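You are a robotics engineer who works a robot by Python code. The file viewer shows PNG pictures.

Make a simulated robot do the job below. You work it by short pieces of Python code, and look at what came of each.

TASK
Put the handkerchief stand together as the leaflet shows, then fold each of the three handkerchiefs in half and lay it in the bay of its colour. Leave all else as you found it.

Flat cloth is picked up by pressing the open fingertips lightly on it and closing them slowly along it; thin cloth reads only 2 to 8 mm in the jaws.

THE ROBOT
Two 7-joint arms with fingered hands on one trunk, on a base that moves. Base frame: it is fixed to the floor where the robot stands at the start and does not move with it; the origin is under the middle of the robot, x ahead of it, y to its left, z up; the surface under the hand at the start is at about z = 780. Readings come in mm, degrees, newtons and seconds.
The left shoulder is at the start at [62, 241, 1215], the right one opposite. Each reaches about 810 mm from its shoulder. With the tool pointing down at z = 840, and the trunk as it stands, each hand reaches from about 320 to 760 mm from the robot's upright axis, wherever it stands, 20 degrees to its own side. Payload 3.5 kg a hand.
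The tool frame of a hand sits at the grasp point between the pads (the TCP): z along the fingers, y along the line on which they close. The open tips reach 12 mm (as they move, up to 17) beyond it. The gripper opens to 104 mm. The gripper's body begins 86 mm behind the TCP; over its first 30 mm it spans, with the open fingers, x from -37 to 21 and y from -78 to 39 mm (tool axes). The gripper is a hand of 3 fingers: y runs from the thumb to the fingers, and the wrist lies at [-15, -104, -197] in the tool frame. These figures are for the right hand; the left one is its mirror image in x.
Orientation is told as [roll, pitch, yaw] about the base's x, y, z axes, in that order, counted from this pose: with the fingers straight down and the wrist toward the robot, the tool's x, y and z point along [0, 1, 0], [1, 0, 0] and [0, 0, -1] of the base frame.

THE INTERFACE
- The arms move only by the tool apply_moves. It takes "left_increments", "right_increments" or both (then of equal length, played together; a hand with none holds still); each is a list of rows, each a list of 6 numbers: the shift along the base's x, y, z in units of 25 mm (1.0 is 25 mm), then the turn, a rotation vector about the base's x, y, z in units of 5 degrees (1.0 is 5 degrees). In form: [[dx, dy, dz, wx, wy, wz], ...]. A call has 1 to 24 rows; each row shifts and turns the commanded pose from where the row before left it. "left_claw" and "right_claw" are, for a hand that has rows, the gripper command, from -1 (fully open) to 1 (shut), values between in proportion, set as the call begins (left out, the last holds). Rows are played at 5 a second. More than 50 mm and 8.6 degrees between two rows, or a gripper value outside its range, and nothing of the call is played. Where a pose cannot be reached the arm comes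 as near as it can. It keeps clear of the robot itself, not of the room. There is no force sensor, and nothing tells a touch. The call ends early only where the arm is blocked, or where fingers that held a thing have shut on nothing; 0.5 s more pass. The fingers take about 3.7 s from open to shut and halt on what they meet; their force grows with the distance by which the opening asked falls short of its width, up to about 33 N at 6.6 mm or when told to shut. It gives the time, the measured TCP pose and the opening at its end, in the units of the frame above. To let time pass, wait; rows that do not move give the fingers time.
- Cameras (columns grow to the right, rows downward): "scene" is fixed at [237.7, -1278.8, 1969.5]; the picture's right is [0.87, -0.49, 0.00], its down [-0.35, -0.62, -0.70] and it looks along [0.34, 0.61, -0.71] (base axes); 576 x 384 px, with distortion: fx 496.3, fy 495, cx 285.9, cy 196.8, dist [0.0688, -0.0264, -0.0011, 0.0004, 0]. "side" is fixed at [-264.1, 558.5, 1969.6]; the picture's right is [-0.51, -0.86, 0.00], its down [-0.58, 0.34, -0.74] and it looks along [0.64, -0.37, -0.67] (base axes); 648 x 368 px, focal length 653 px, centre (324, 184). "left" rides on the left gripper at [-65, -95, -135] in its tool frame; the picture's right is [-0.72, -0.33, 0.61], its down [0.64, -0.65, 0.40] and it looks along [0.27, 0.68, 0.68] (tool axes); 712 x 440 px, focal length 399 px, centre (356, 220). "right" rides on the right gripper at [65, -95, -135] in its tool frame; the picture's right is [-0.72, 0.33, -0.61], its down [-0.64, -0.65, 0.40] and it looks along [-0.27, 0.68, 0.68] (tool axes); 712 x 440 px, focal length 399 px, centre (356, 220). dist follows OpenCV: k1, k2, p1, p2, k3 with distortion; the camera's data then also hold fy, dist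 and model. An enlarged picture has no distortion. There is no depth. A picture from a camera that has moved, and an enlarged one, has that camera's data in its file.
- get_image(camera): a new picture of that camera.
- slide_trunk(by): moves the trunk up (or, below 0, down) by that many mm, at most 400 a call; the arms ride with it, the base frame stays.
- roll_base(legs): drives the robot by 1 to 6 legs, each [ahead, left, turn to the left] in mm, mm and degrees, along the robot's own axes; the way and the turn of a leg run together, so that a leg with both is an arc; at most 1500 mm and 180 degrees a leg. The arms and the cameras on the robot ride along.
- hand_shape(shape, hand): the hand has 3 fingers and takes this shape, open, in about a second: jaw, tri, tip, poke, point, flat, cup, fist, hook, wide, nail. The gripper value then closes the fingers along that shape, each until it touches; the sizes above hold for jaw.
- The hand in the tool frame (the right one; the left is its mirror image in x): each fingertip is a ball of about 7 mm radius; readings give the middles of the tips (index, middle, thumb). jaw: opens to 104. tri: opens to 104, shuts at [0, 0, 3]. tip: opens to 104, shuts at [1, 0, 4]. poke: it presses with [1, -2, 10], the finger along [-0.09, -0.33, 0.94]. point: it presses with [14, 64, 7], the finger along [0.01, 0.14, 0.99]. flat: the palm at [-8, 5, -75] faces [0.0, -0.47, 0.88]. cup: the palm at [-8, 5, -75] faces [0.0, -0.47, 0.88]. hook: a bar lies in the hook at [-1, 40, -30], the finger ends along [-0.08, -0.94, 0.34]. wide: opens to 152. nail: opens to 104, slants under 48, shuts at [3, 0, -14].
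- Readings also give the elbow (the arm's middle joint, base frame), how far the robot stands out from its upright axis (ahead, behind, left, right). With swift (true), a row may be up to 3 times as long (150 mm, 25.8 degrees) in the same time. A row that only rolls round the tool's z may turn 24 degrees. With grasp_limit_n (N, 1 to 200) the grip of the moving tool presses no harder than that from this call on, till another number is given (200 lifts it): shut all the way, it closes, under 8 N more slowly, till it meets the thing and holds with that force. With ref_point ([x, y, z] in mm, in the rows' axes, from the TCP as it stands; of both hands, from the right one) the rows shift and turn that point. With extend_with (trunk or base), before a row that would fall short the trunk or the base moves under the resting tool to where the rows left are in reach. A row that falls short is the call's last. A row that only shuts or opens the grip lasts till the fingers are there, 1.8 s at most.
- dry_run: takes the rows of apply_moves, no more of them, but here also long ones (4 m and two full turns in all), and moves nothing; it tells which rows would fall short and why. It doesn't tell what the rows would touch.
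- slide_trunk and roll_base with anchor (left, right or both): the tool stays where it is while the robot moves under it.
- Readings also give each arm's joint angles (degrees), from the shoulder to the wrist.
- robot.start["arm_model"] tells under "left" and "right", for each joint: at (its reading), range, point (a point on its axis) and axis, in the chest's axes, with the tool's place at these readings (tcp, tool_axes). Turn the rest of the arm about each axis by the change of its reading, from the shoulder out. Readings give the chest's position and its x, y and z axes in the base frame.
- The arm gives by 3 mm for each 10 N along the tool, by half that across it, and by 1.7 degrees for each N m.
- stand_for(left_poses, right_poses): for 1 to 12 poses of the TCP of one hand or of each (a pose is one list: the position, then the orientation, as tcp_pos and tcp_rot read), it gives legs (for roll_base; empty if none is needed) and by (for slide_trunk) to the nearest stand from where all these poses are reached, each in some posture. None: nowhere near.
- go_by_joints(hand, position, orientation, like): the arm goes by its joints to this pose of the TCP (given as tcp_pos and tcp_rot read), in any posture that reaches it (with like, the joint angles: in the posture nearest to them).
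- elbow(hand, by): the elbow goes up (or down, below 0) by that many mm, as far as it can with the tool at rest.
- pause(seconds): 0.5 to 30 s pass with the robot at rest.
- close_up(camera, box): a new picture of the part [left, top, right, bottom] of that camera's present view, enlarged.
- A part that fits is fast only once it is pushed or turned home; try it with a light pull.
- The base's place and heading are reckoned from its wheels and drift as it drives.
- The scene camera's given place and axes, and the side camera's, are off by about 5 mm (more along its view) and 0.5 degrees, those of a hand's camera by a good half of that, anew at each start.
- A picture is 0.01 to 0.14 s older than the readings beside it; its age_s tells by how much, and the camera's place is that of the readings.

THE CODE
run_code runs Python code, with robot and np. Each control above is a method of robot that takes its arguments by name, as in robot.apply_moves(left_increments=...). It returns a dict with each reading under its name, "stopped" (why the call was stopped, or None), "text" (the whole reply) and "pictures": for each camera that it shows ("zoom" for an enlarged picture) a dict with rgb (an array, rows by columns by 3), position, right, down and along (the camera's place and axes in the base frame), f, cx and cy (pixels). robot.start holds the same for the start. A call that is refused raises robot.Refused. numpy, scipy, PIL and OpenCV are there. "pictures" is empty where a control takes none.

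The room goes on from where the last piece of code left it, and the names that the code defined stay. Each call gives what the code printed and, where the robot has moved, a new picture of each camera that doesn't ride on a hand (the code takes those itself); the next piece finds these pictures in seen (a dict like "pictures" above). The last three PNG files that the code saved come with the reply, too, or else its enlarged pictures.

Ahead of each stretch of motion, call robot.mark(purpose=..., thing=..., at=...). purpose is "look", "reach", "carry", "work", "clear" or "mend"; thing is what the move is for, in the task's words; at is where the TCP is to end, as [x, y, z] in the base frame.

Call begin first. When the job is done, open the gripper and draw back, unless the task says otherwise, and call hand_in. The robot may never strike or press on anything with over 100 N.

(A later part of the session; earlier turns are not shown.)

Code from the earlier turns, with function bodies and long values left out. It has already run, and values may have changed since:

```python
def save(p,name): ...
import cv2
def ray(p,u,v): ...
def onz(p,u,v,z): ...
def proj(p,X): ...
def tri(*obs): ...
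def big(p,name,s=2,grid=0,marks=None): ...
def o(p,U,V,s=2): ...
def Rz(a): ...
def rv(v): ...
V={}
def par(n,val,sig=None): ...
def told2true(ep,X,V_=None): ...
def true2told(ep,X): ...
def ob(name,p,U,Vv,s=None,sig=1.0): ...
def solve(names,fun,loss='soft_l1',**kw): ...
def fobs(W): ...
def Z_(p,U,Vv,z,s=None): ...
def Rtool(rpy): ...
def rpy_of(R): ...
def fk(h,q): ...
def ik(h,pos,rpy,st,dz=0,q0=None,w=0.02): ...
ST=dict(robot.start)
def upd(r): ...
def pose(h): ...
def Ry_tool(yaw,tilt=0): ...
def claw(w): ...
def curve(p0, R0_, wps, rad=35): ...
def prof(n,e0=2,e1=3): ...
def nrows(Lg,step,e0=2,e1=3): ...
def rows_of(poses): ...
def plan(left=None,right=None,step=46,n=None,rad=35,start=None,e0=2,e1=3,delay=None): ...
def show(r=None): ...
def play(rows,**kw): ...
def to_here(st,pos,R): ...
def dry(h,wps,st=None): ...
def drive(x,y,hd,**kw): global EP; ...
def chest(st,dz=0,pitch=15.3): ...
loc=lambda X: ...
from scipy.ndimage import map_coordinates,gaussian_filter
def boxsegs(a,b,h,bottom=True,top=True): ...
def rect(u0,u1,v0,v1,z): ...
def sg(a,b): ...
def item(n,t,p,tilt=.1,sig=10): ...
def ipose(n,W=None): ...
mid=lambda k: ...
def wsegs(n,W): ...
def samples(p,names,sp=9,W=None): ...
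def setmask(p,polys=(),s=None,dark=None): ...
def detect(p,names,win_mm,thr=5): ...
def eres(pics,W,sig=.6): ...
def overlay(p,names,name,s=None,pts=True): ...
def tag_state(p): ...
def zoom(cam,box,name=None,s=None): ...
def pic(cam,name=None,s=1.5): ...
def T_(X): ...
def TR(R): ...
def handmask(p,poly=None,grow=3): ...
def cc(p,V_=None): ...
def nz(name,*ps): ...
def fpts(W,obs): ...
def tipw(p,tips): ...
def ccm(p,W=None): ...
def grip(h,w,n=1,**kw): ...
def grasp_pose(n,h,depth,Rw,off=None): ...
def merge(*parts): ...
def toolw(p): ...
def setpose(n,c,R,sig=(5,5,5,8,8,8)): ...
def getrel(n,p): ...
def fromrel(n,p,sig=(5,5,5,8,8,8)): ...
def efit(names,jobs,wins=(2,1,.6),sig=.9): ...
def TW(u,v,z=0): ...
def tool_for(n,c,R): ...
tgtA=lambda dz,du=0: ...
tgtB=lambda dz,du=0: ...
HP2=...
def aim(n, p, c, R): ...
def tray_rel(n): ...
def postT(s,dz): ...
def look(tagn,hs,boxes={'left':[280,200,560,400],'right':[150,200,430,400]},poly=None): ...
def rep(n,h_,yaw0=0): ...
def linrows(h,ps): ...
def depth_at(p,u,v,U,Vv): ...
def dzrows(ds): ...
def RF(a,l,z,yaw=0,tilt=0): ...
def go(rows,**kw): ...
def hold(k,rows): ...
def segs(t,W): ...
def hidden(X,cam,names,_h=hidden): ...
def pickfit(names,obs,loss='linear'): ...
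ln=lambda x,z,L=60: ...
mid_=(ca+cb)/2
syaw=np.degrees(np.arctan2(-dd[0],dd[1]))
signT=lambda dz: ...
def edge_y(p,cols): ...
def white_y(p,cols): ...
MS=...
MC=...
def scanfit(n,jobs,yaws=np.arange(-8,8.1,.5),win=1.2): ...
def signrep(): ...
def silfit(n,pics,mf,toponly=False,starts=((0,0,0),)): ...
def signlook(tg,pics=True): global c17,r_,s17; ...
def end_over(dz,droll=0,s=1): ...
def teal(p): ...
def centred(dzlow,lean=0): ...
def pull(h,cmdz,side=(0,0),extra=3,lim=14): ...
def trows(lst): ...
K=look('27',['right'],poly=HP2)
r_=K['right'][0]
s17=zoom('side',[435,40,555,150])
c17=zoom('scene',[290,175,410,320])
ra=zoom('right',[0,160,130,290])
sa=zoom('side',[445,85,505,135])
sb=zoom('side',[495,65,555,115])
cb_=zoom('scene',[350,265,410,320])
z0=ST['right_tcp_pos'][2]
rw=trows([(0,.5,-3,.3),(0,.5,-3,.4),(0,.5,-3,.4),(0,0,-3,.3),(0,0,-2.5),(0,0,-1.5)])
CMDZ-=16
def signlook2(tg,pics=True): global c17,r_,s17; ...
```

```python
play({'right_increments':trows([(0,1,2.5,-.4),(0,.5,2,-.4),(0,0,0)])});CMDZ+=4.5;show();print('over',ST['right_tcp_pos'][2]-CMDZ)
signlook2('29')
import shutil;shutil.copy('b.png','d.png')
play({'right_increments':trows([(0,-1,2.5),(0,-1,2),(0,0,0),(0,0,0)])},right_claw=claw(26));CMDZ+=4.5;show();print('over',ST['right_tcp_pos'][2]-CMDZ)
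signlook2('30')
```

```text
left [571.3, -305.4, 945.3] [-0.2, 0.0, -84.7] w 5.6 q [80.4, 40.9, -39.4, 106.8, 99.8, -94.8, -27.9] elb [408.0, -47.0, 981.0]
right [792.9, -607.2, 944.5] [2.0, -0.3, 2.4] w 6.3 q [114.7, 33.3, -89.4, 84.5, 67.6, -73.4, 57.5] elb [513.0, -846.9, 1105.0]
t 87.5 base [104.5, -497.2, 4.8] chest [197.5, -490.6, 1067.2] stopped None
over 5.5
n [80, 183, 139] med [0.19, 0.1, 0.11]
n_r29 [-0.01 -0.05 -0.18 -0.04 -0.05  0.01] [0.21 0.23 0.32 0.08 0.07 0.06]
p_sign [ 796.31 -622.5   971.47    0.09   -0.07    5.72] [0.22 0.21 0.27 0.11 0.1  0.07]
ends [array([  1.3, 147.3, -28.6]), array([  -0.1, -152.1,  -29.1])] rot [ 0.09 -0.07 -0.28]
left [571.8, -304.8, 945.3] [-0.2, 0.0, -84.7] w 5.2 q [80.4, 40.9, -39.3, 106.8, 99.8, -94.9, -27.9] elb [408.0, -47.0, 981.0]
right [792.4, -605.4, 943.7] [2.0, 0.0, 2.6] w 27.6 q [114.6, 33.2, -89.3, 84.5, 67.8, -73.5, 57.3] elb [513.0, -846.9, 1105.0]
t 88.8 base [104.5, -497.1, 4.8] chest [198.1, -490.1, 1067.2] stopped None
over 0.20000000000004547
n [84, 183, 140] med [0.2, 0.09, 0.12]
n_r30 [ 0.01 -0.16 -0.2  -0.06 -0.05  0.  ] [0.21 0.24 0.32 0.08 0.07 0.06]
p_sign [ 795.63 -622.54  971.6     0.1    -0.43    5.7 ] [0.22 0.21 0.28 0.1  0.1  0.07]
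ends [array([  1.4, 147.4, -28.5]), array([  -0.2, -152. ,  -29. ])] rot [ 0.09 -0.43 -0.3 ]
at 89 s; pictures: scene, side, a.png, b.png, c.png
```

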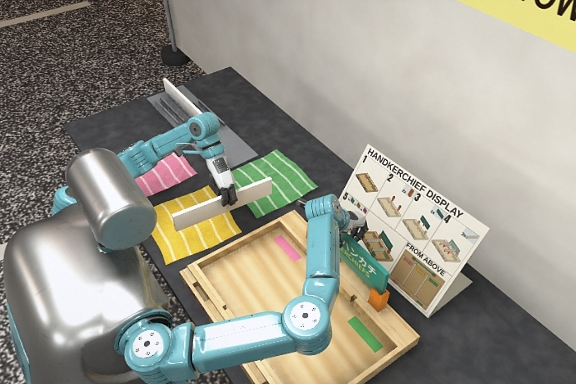

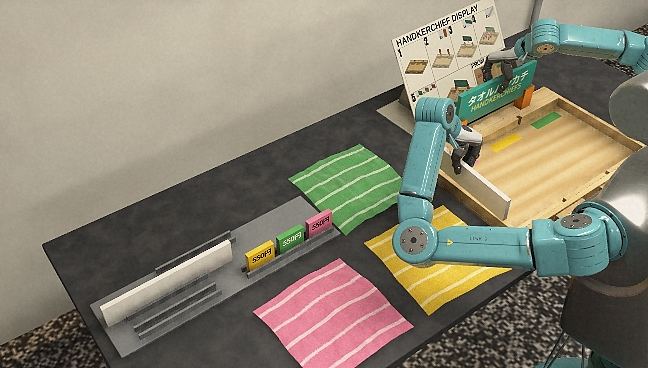

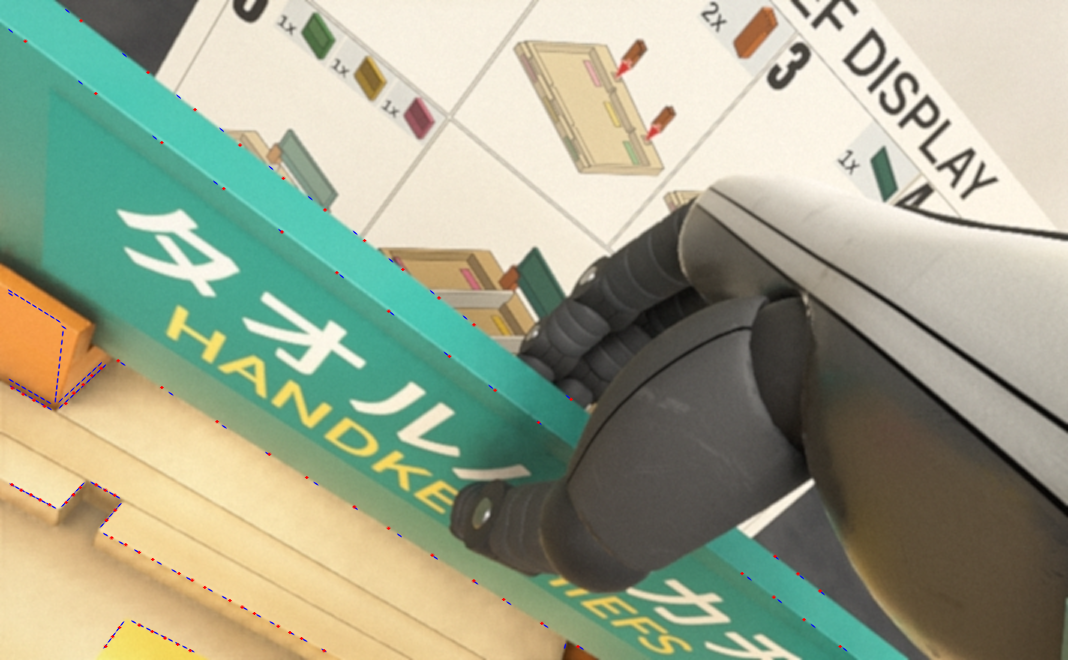

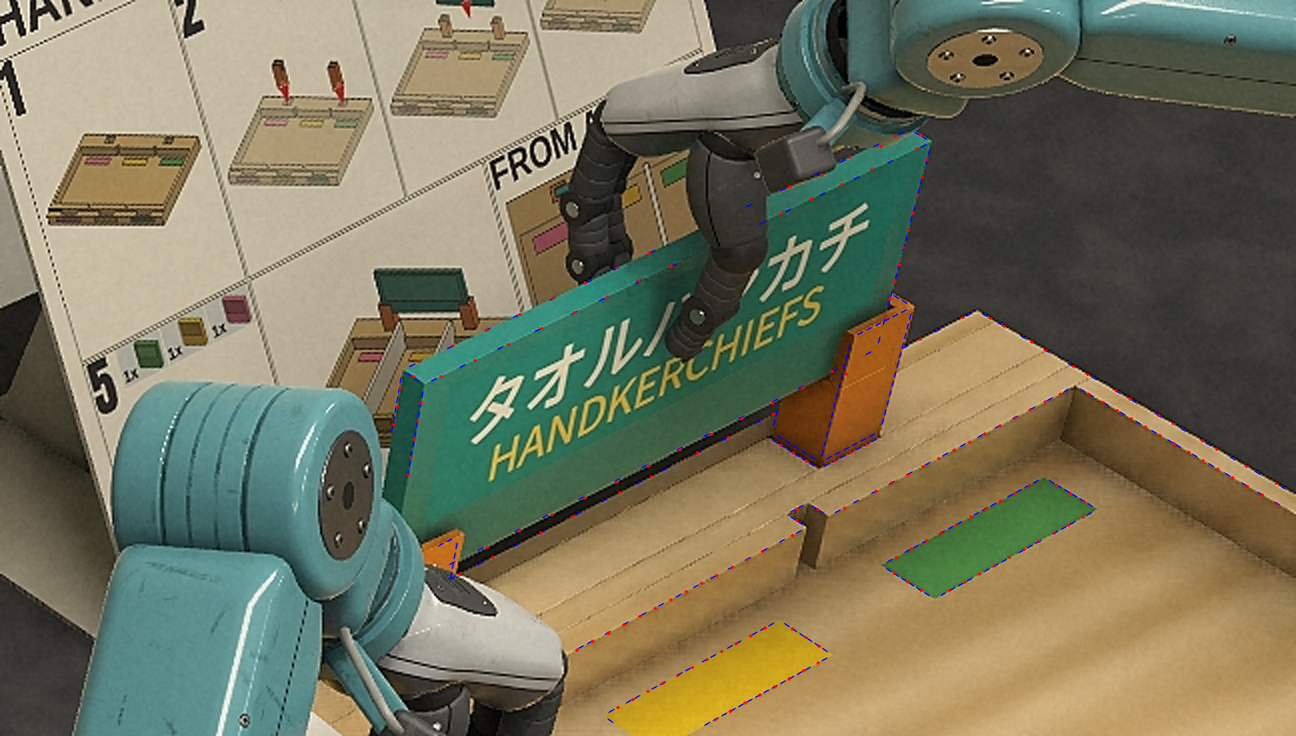

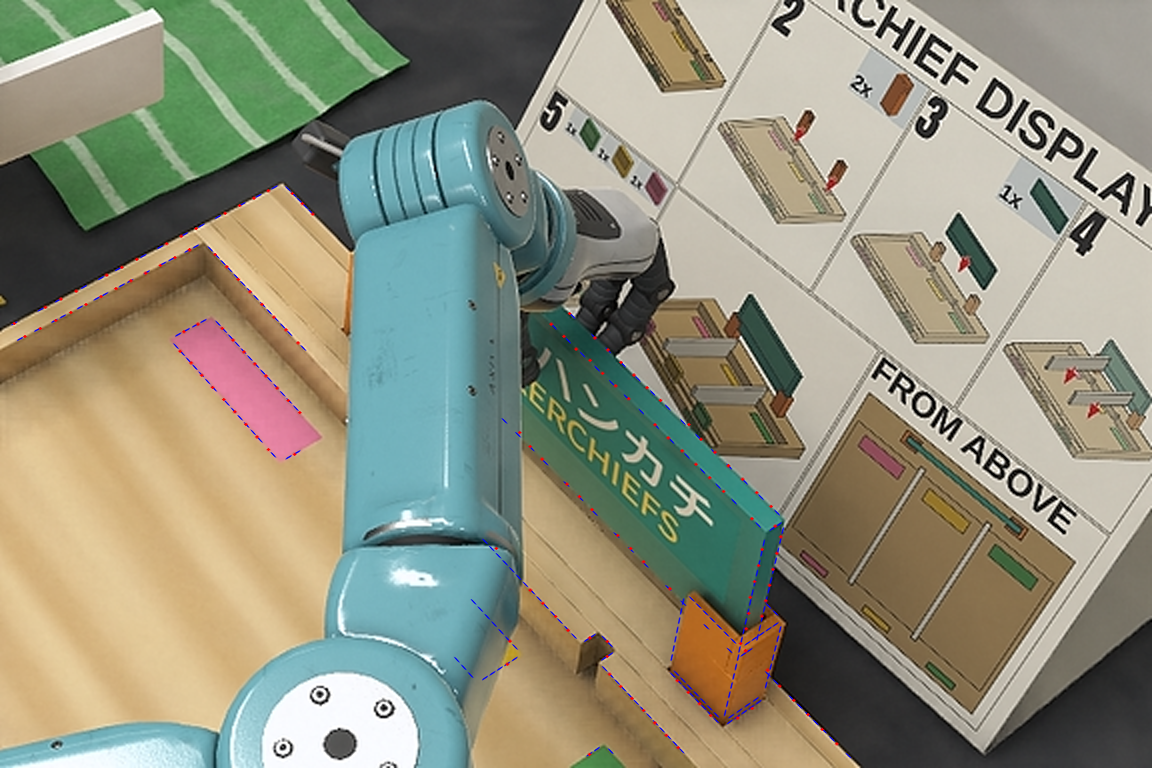

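```python
def Acorner():
    p=zoom('right',[0,160,130,290]);p['nz']='n_r30';a=gaussian_filter(np.asarray(p['rgb'],float),(1,1,0))
    return p
def fitA(tg):
    ra=zoom('right',[0,160,130,290]);ra['nz']='n_r'+tg;sa=zoom('side',[445,85,505,135])
    setmask(sa,[[(0,170),(300,185),(360,300),(365,430),(440,500),(460,575),(640,630),(760,736),(0,736)]])
    V['d_post'][2]=94;par('p_A',V['p_A'],[3,3,.3,3,3,1])
    for p in(ra,sa):
        if p.get('mask') is None:p['mask']=np.zeros(p['rgb'].shape[:2],bool)
        a=gaussian_filter(np.asarray(p['rgb'],float),(1,1,0));m=(a[...,0]>a[...,2]*2.4)&(a[...,0]>a[...,1]*1.45)
        p['mask']|=~(cv2.dilate(m.astype(np.uint8),np.ones((25,25),np.uint8))>0)
    efit(['p_A'],[(ra,['A','sign']),(sa,['A','sign'])],(2.5,1.5,.8));rep('A',98.5);overlay(ra,['A'],'a.png')
fitA('30')
grip('right',0,grasp_limit_n=14);p0=pose('right')[0];print(p0)
play({'right_increments':trows([(0,1.5,1.5),(0,1.5,1.5),(0,.5,.5)])});print('moved',pose('right')[0]-p0,'of',3.5)
signlook('31');fitA('31')
```

```text
n [37, 20] med [0.34, 0.3]
p_A [ 782.72 -485.65  889.8     2.06    0.93    5.56] [0.1  0.11 0.27 0.31 0.53 0.26]
A top [  0.52 134.73  68.68] bottom [ -1.07 138.29 -29.74] rot [ 2.06  0.93 -0.2 ]
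[ 792.3 -605.4  943.4]
moved [-0.5  3.8  4. ] of 3.5
sil 1.3683883209641592
n [88, 205, 162] med [0.3, 0.1, 0.13]
n_r31 [ 0.01  0.07 -0.01 -0.03 -0.05  0.03] [0.21 0.23 0.3  0.08 0.07 0.06]
p_sign [ 799.74 -617.39  973.8    -2.13    1.5     5.11] [0.27 0.24 0.31 0.1  0.11 0.08]
ends [array([  3.7, 147.7, -32. ]), array([  -0.8, -151.5,  -20.9])] rot [-2.12  1.51 -0.89]
n [41, 20] med [0.28, 0.58]
p_A [ 782.46 -483.21  889.8     0.1     1.5     5.45] [0.1  0.11 0.28 0.33 0.52 0.24]
A top [  0.51 137.19  68.67] bottom [ -2.06 137.38 -29.79] rot [ 0.11  1.49 -0.31]
at 91 s; pictures: scene, side, b.png, c.png, a.png
```

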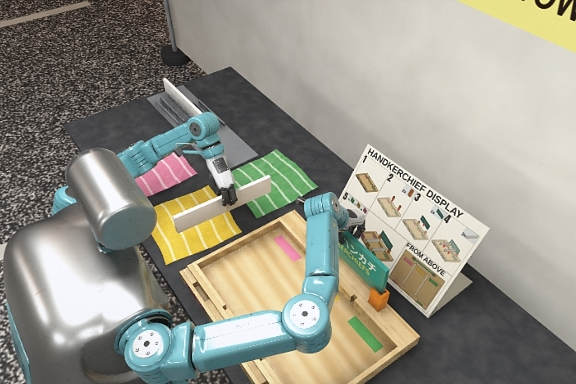

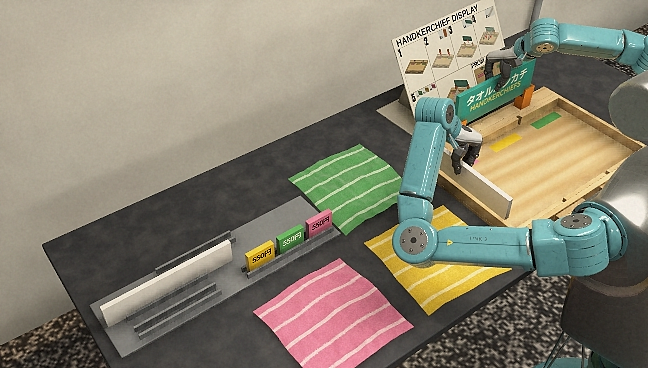

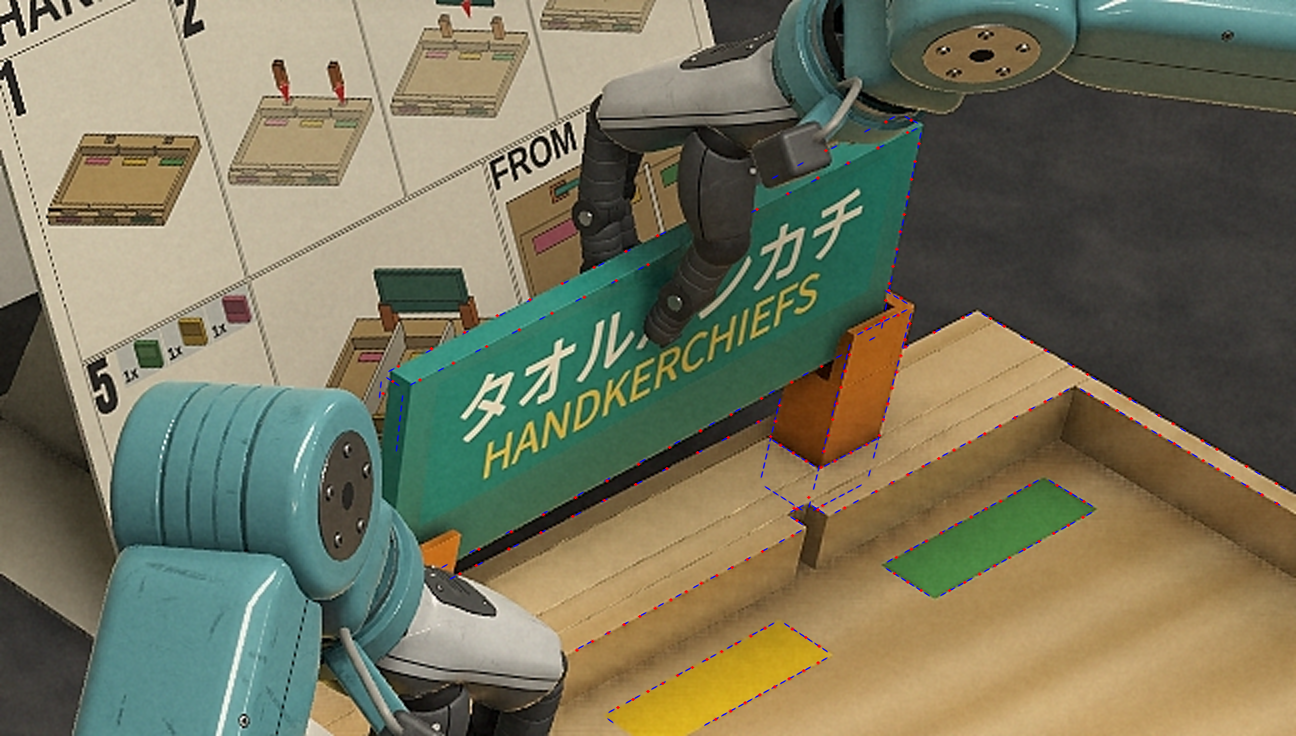

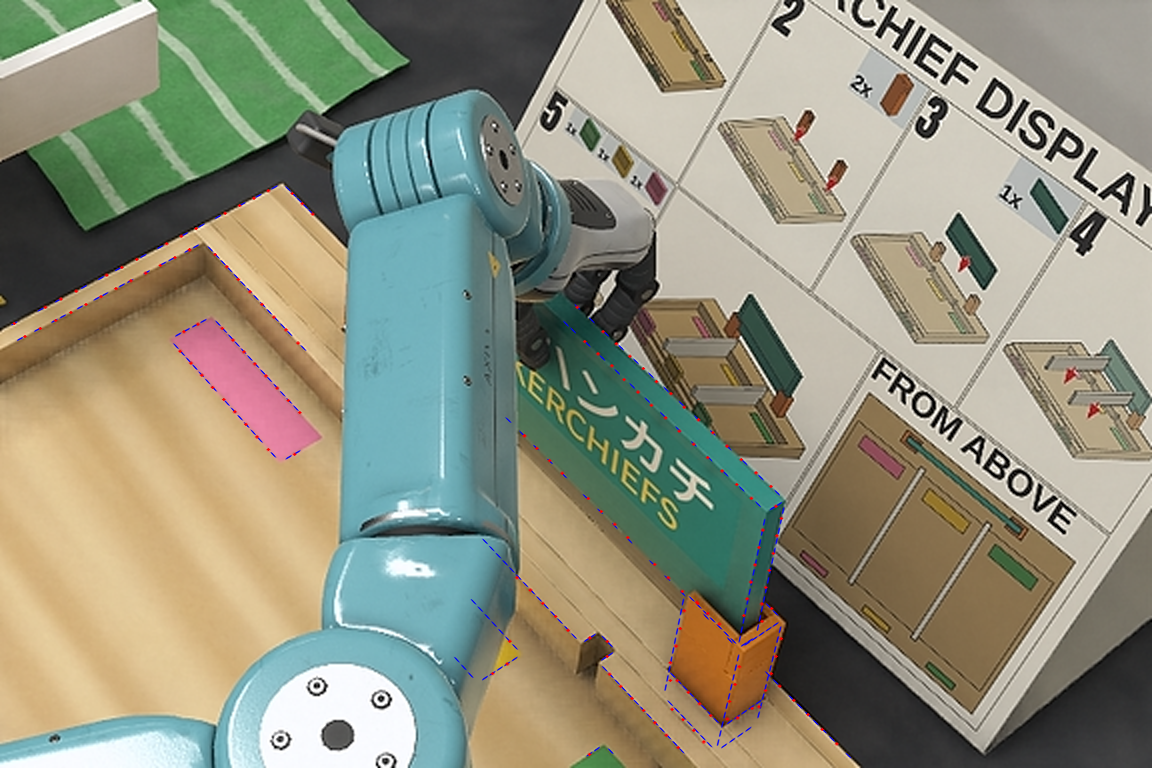

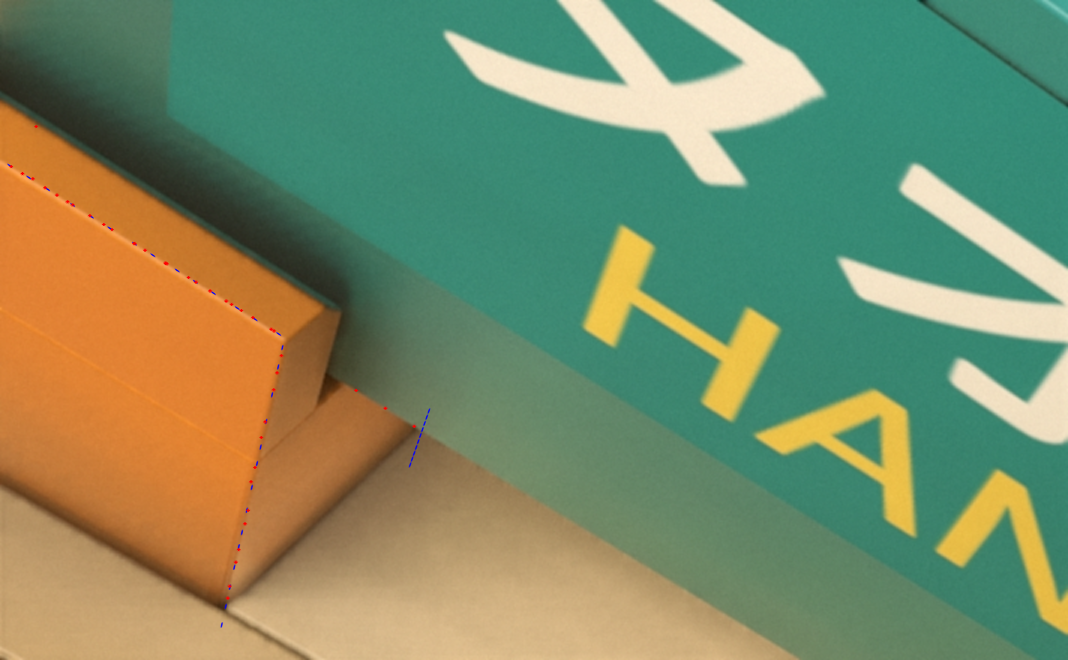

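```python
def shift(p,q,box):
    x0,y0,x1,y1=[int(b/1.5) for b in box];f=lambda z:cv2.normalize(cv2.GaussianBlur(np.asarray(z['rgb'],np.float32),(0,0),1),None,0,1,cv2.NORM_MINMAX)
    m=cv2.matchTemplate(f(q),f(p)[y0:y1,x0:x1],cv2.TM_CCOEFF_NORMED);j,i=np.unravel_index(m.argmax(),m.shape)
    d=lambda a,b,c:(a-c)/(2*(a-2*b+c))
    return np.array([i+d(*m[j,i-1:i+2])-x0,j+d(*m[j-1:j+2,i])-y0]).round(1)
BX={'Acorner':(230,320,310,420),'H':(570,215,790,430),'ta':(430,20,560,120),'hole':(180,570,280,640)}
z0=zoom('right',[0,160,130,290]);p0=pose('right')[0];print(p0,ST['time_s'])
play({'right_increments':trows([(0,-.3,1),(0,-.3,1)])});print('moved',pose('right')[0]-p0,'of',(-.6,2),ST['chest position'])
z1=zoom('right',[0,160,130,290]);print({k:shift(z0,z1,b) for k,b in BX.items()},'px/mm',z0['f']/200)
big(z1,'a.png',1.5)
```

```text
[ 791.8 -601.6  947.4] 91.5
moved [-0.2 -0.5  0.5] of (-0.6, 2) [198.4, -490.0, 1067.1]
{'Acorner': array([-1.8, -3.7]), 'H': array([-0.5, -0.8]), 'ta': array([-1.5,  0.3]), 'hole': array([-0. , -3.2])} px/mm 6.752999999999999
at 92 s; pictures: scene, side, a.png
```

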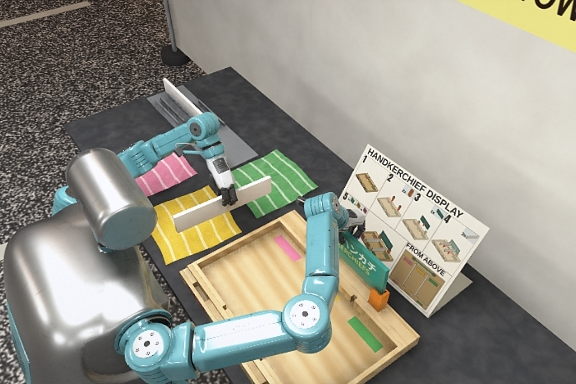

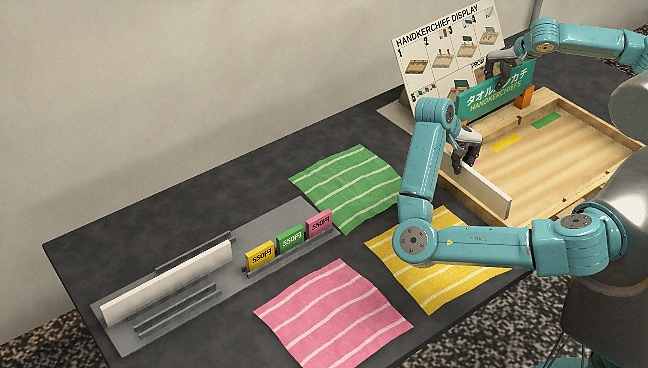

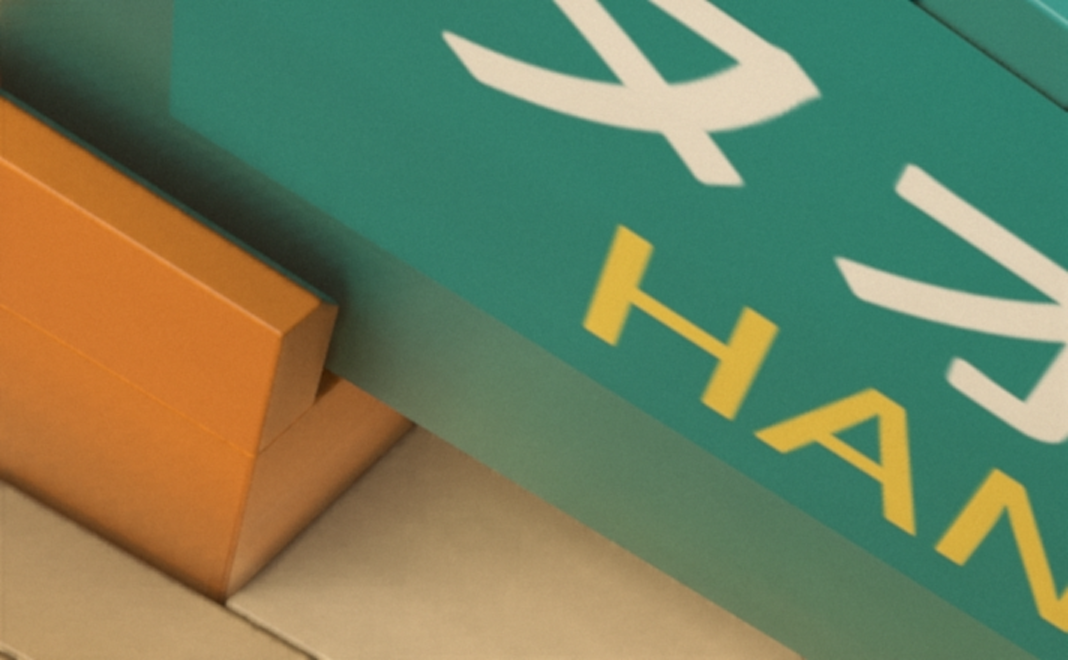

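```python
play({'right_increments':trows([(0,-.2,.9),(0,-.2,.8)])});print('moved',pose('right')[0]-p0,'of',(-1,3.7),ST['chest position'],ST['right_tcp_rot'])
z2=zoom('right',[0,160,130,290]);print({k:shift(z0,z2,b) for k,b in BX.items()})
signlook('32')
```

```text
moved [ 0.3 -0.5  2.5] of (-1, 3.7) [198.4, -489.9, 1067.2] [2.0, 0.0, 2.6]
{'Acorner': array([-8.3, -0.4]), 'H': array([-2.4,  3.6]), 'ta': array([-4.3,  5.1]), 'hole': array([-4. ,  3.8])}
sil 1.3298027245217483
n [85, 204, 164] med [0.24, 0.1, 0.12]
n_r32 [ 0.13  0.13 -0.08 -0.01 -0.03  0.03] [0.21 0.24 0.3  0.08 0.07 0.06]
p_sign [ 799.68 -616.84  976.31   -2.44    1.46    5.38] [0.32 0.25 0.38 0.14 0.12 0.11]
ends [array([  3. , 147.6, -30.3]), array([  -0. , -151.5,  -17.5])] rot [-2.43  1.47 -0.61]
at 93 s; pictures: scene, side, a.png, b.png, c.png
```

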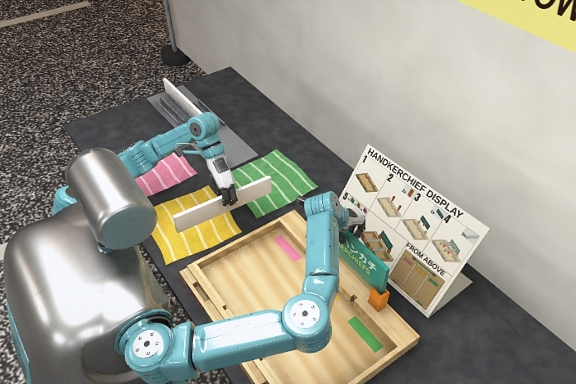

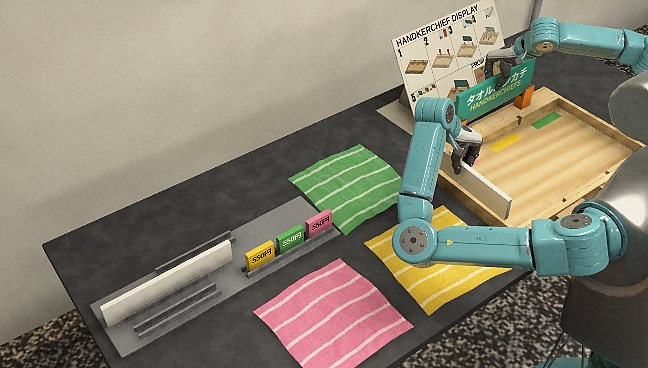

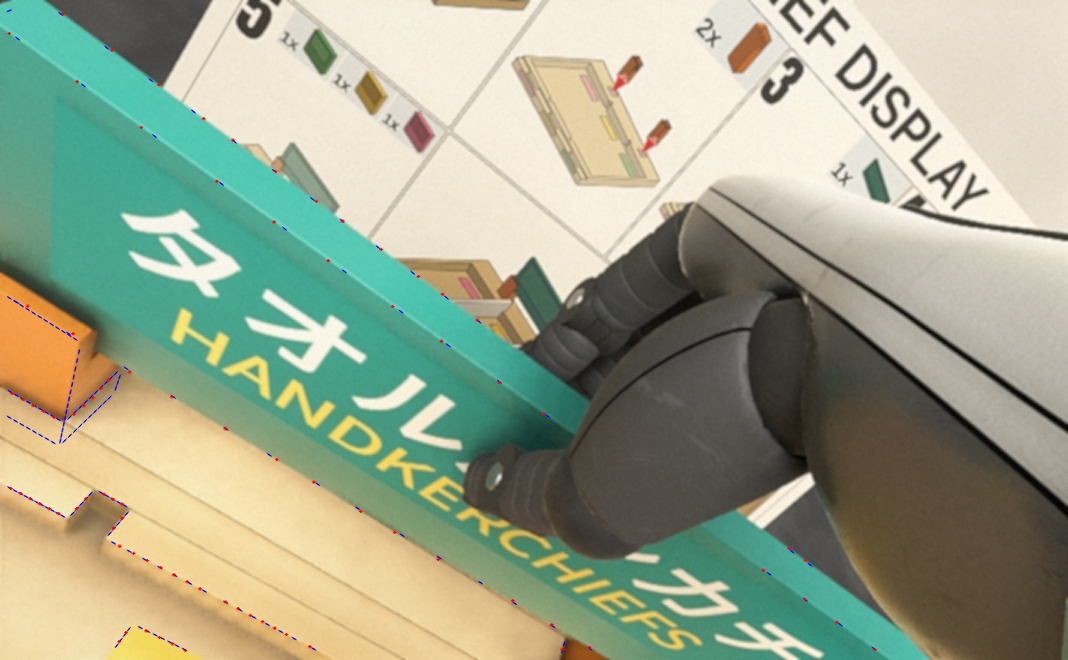

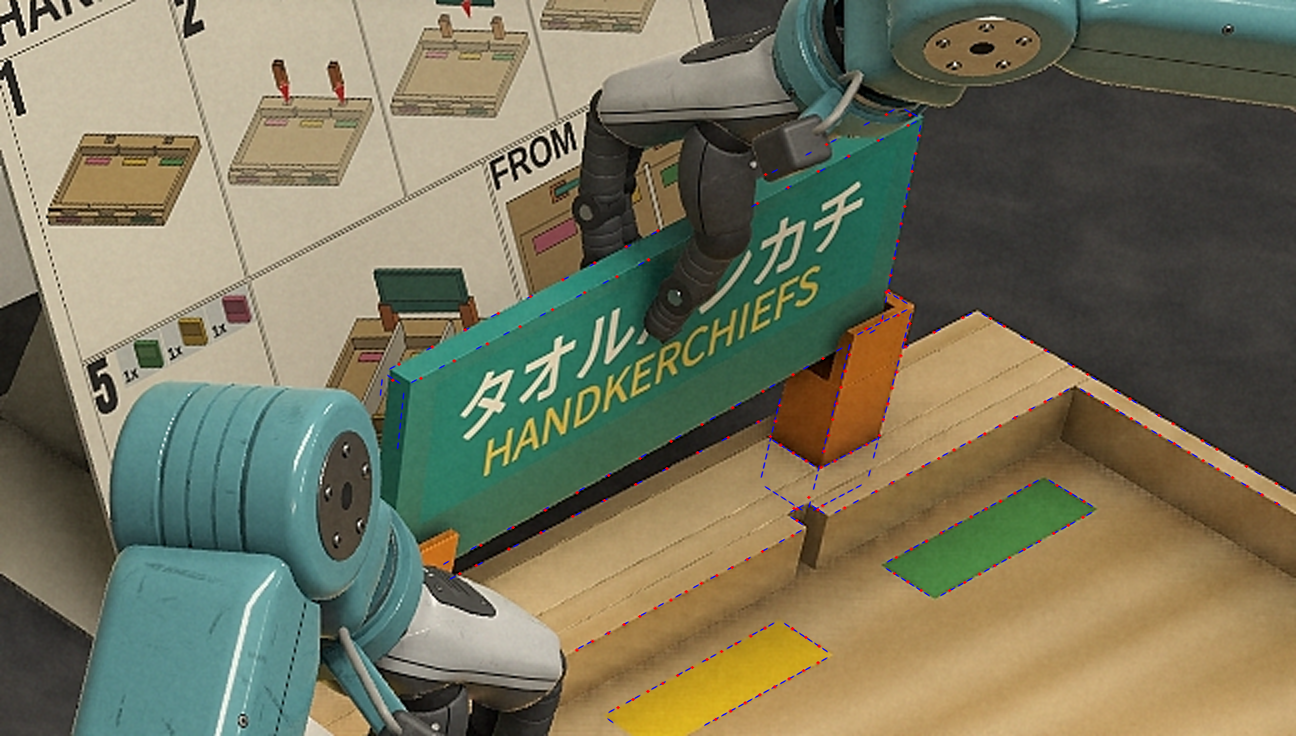

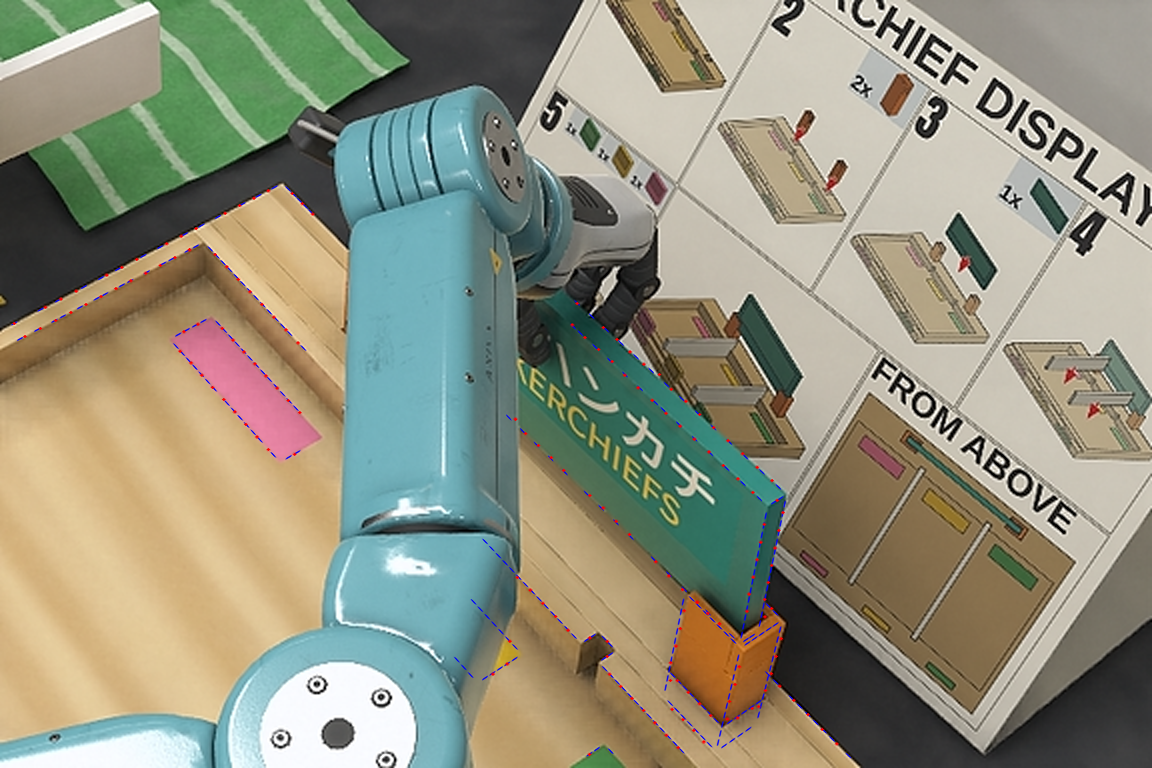

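```python
CMD=np.array([792.3,-605.4,943.4])+Rz(5.2)@np.array([0,2.5,7.2])
def push(lst,**kw):
    global CMD
    rw=trows(lst);CMD=CMD+np.array(rw)[:,:3].sum(0)*25
    play({'right_increments':rw},**kw);p=pose('right')[0]
    print('tcp',p,'deflection',p-CMD,'rot',ST['right_tcp_rot'],'tips',ST['right_fingertips'],'chest',ST['chest position'])
def signlook3(tg):
    global r_,s17,c17
    K=look(tg,['right'],poly=HP2);r_=K['right'][0];fromrel('sign',r_,(3,3,3,3,1.5,.7))
    s17=zoom('side',[435,40,555,150]);c17=zoom('scene',[290,175,410,320]);setmask(s17,MS);setmask(c17,MC)
    best=None
    for roll in(-2,-1,0):
        c=mid_+Rz(syaw)@np.array([0,-1-roll*1.9,110.3-28.7-roll*2.62]);setpose('sign',c,Rz(syaw)@rv([roll,0,0]),(2,2,3,2,1.5,.5))
        for w in(2.5,1.5,.8):
            [detect(p,['sign'],w) for p in(r_,s17,c17)]
            solve(['p_sign'],lambda W:eres([r_,s17,c17],W,.9),loss='cauchy',max_nfev=20)
        sc=np.sum(np.abs(eres([r_,s17,c17],V,1))<.6)
        if best is None or sc>best[0]:best=(sc,V['p_sign'].copy())
    V['p_sign']=best[1];signrep();getrel('sign',r_)
    overlay(s17,['tray','sign'],'b.png');overlay(c17,['tray','sign'],'c.png');fitA(tg)
push([(0,0,-1),(0,.5,-2.5),(0,1,-3),(0,1.2,-3),(0,1.3,-2.5)],grasp_limit_n=30)
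signlook3('33')
```

```text
tcp [ 792.9 -603.   943.3] deflection [ 1.19 -4.07  4.7 ] rot [2.0, -0.2, 2.2] tips [[7.0, 7.7, 4.4], [-11.3, 8.8, 3.1], [-1.7, -12.2, 3.5]] chest [197.4, -490.9, 1067.4]
ends [array([  0.8, 148.7, -28.7]), array([   0.2, -150.7,  -27.4])] rot [-0.24  1.78 -0.13]
n [31, 20] med [0.26, 0.61]
p_A [ 783.18 -484.02  889.68    0.98    1.82    5.41] [0.1  0.11 0.29 0.33 0.54 0.26]
A top [  1.14 136.31  68.56] bottom [ -1.98 138.02 -29.88] rot [ 0.99  1.82 -0.36]
at 94 s; pictures: scene, side, b.png, c.png, a.png
```

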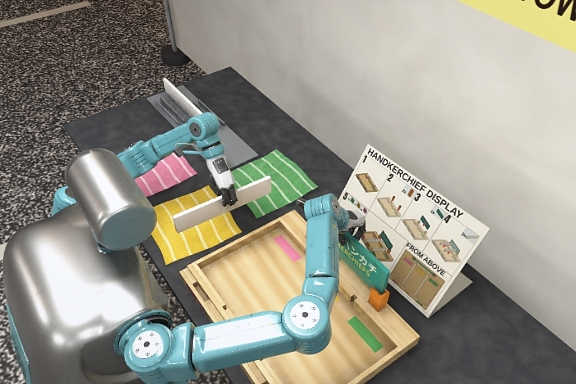

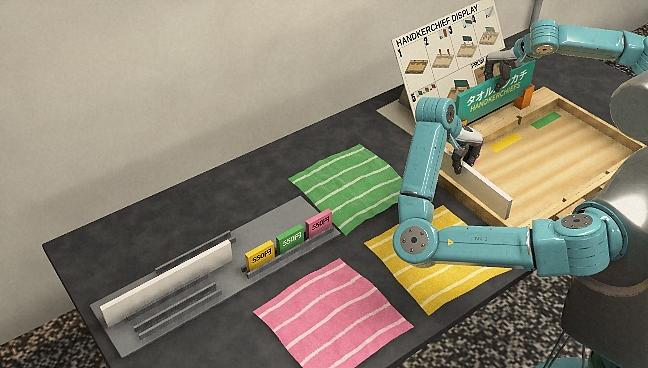

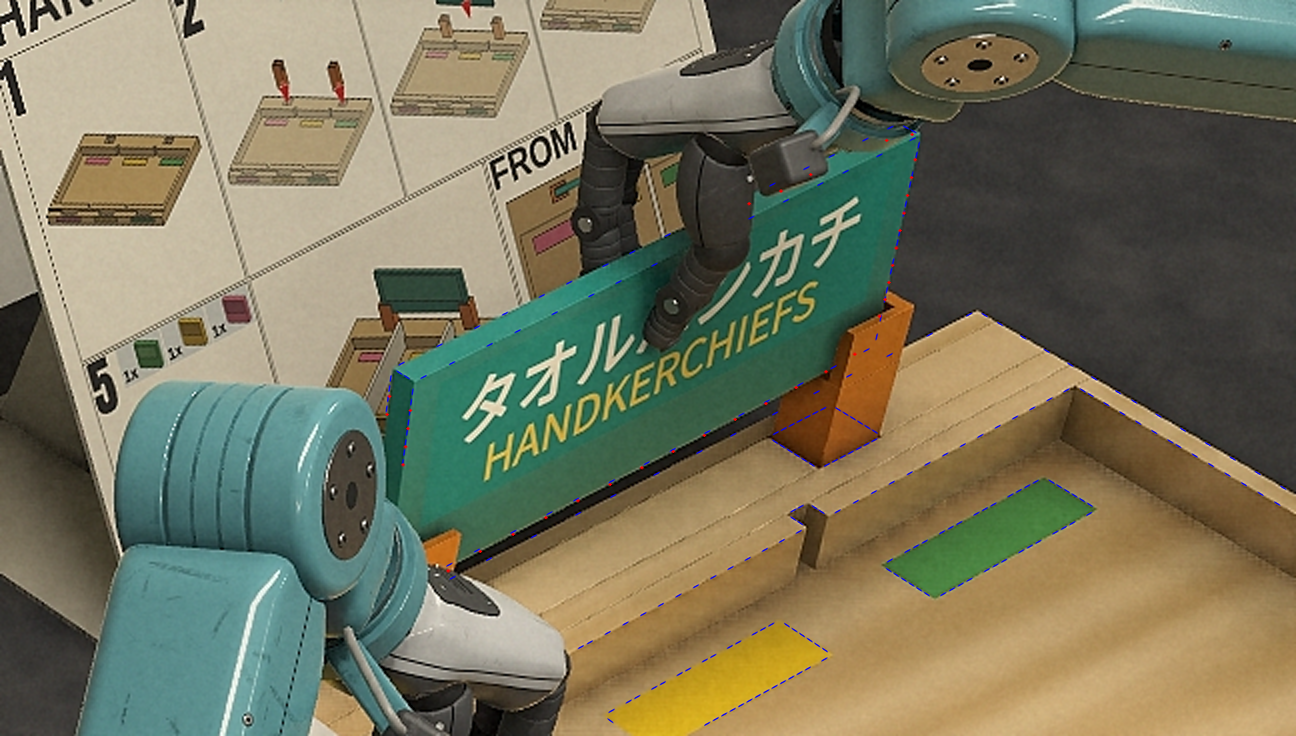

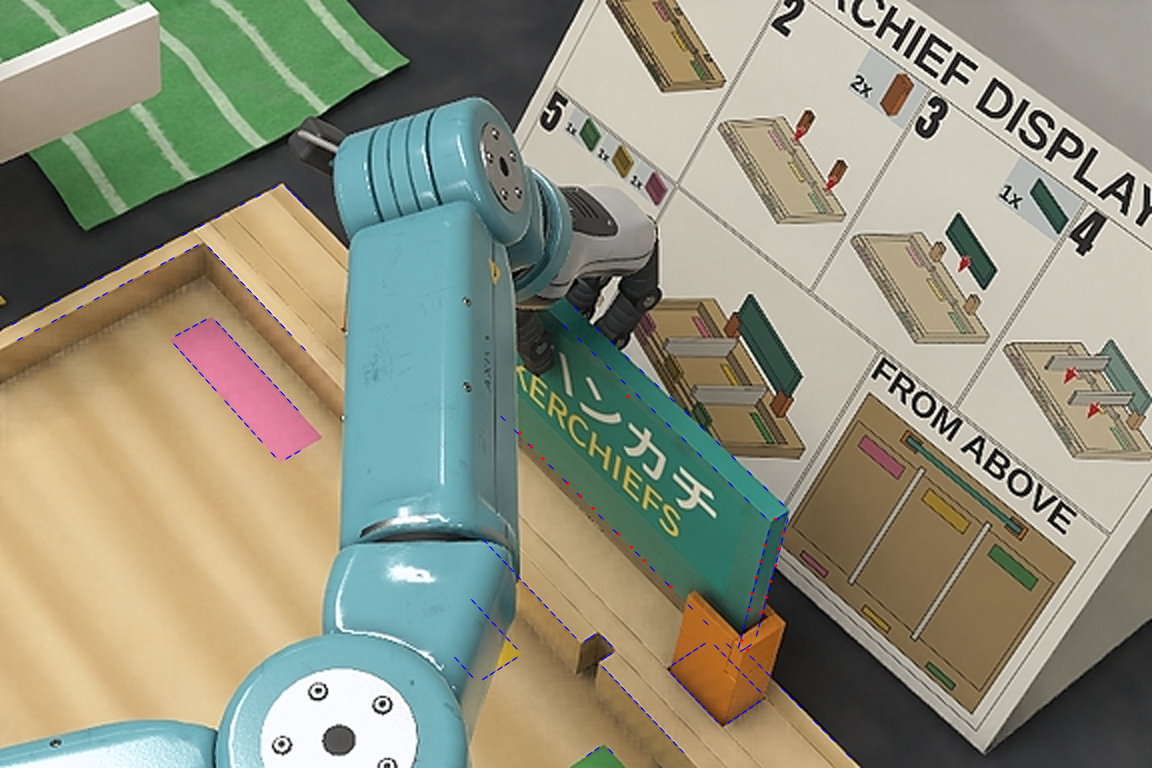

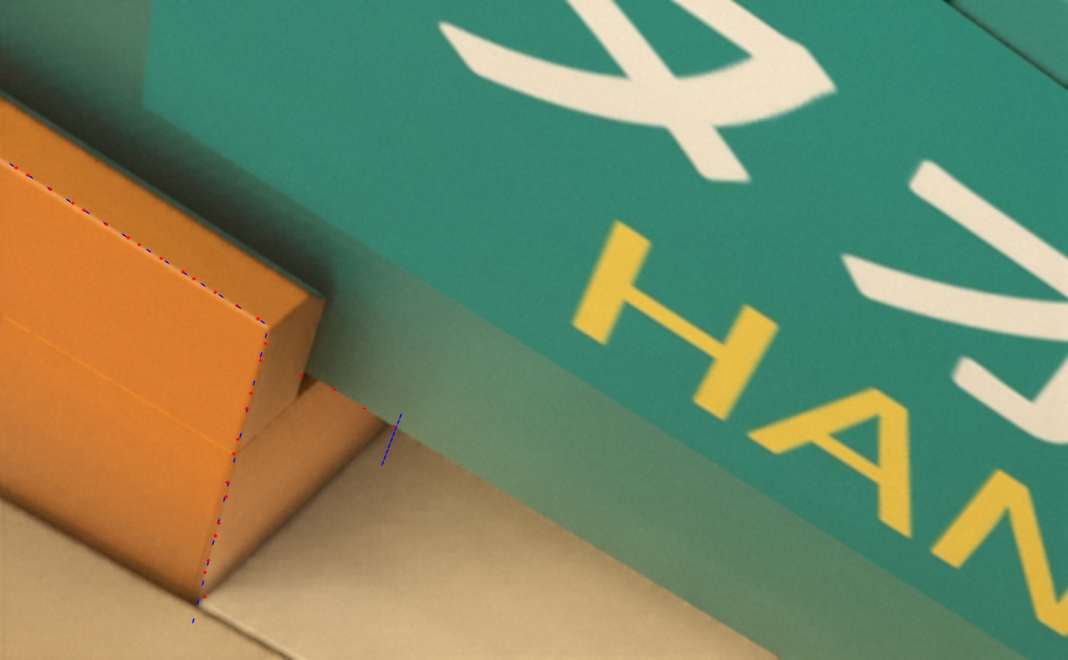

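```python
push([(-.4,1,-1.5),(-.4,1,-1.5),(-.3,1,-1)])
signlook3('34')
```

```text
tcp [ 792.1 -601.   942. ] deflection [ 1.75 -4.96  7.4 ] rot [2.0, -0.5, 2.2] tips [[7.0, 7.7, 4.4], [-11.3, 8.8, 3.1], [-0.9, -12.4, 2.1]] chest [197.2, -490.8, 1067.4]
ends [array([  0.8, 150.7, -29.7]), array([   0.1, -148.7,  -29.2])] rot [-0.1   1.55 -0.14]
n [32, 20] med [0.27, 0.56]
p_A [ 782.62 -481.37  889.58   -0.72    1.09    5.5 ] [0.11 0.11 0.29 0.35 0.5  0.28]
A top [  0.85 139.01  68.46] bottom [ -1.02 137.79 -30.01] rot [-0.71  1.09 -0.26]
at 95 s; pictures: scene, side, b.png, c.png, a.png
```

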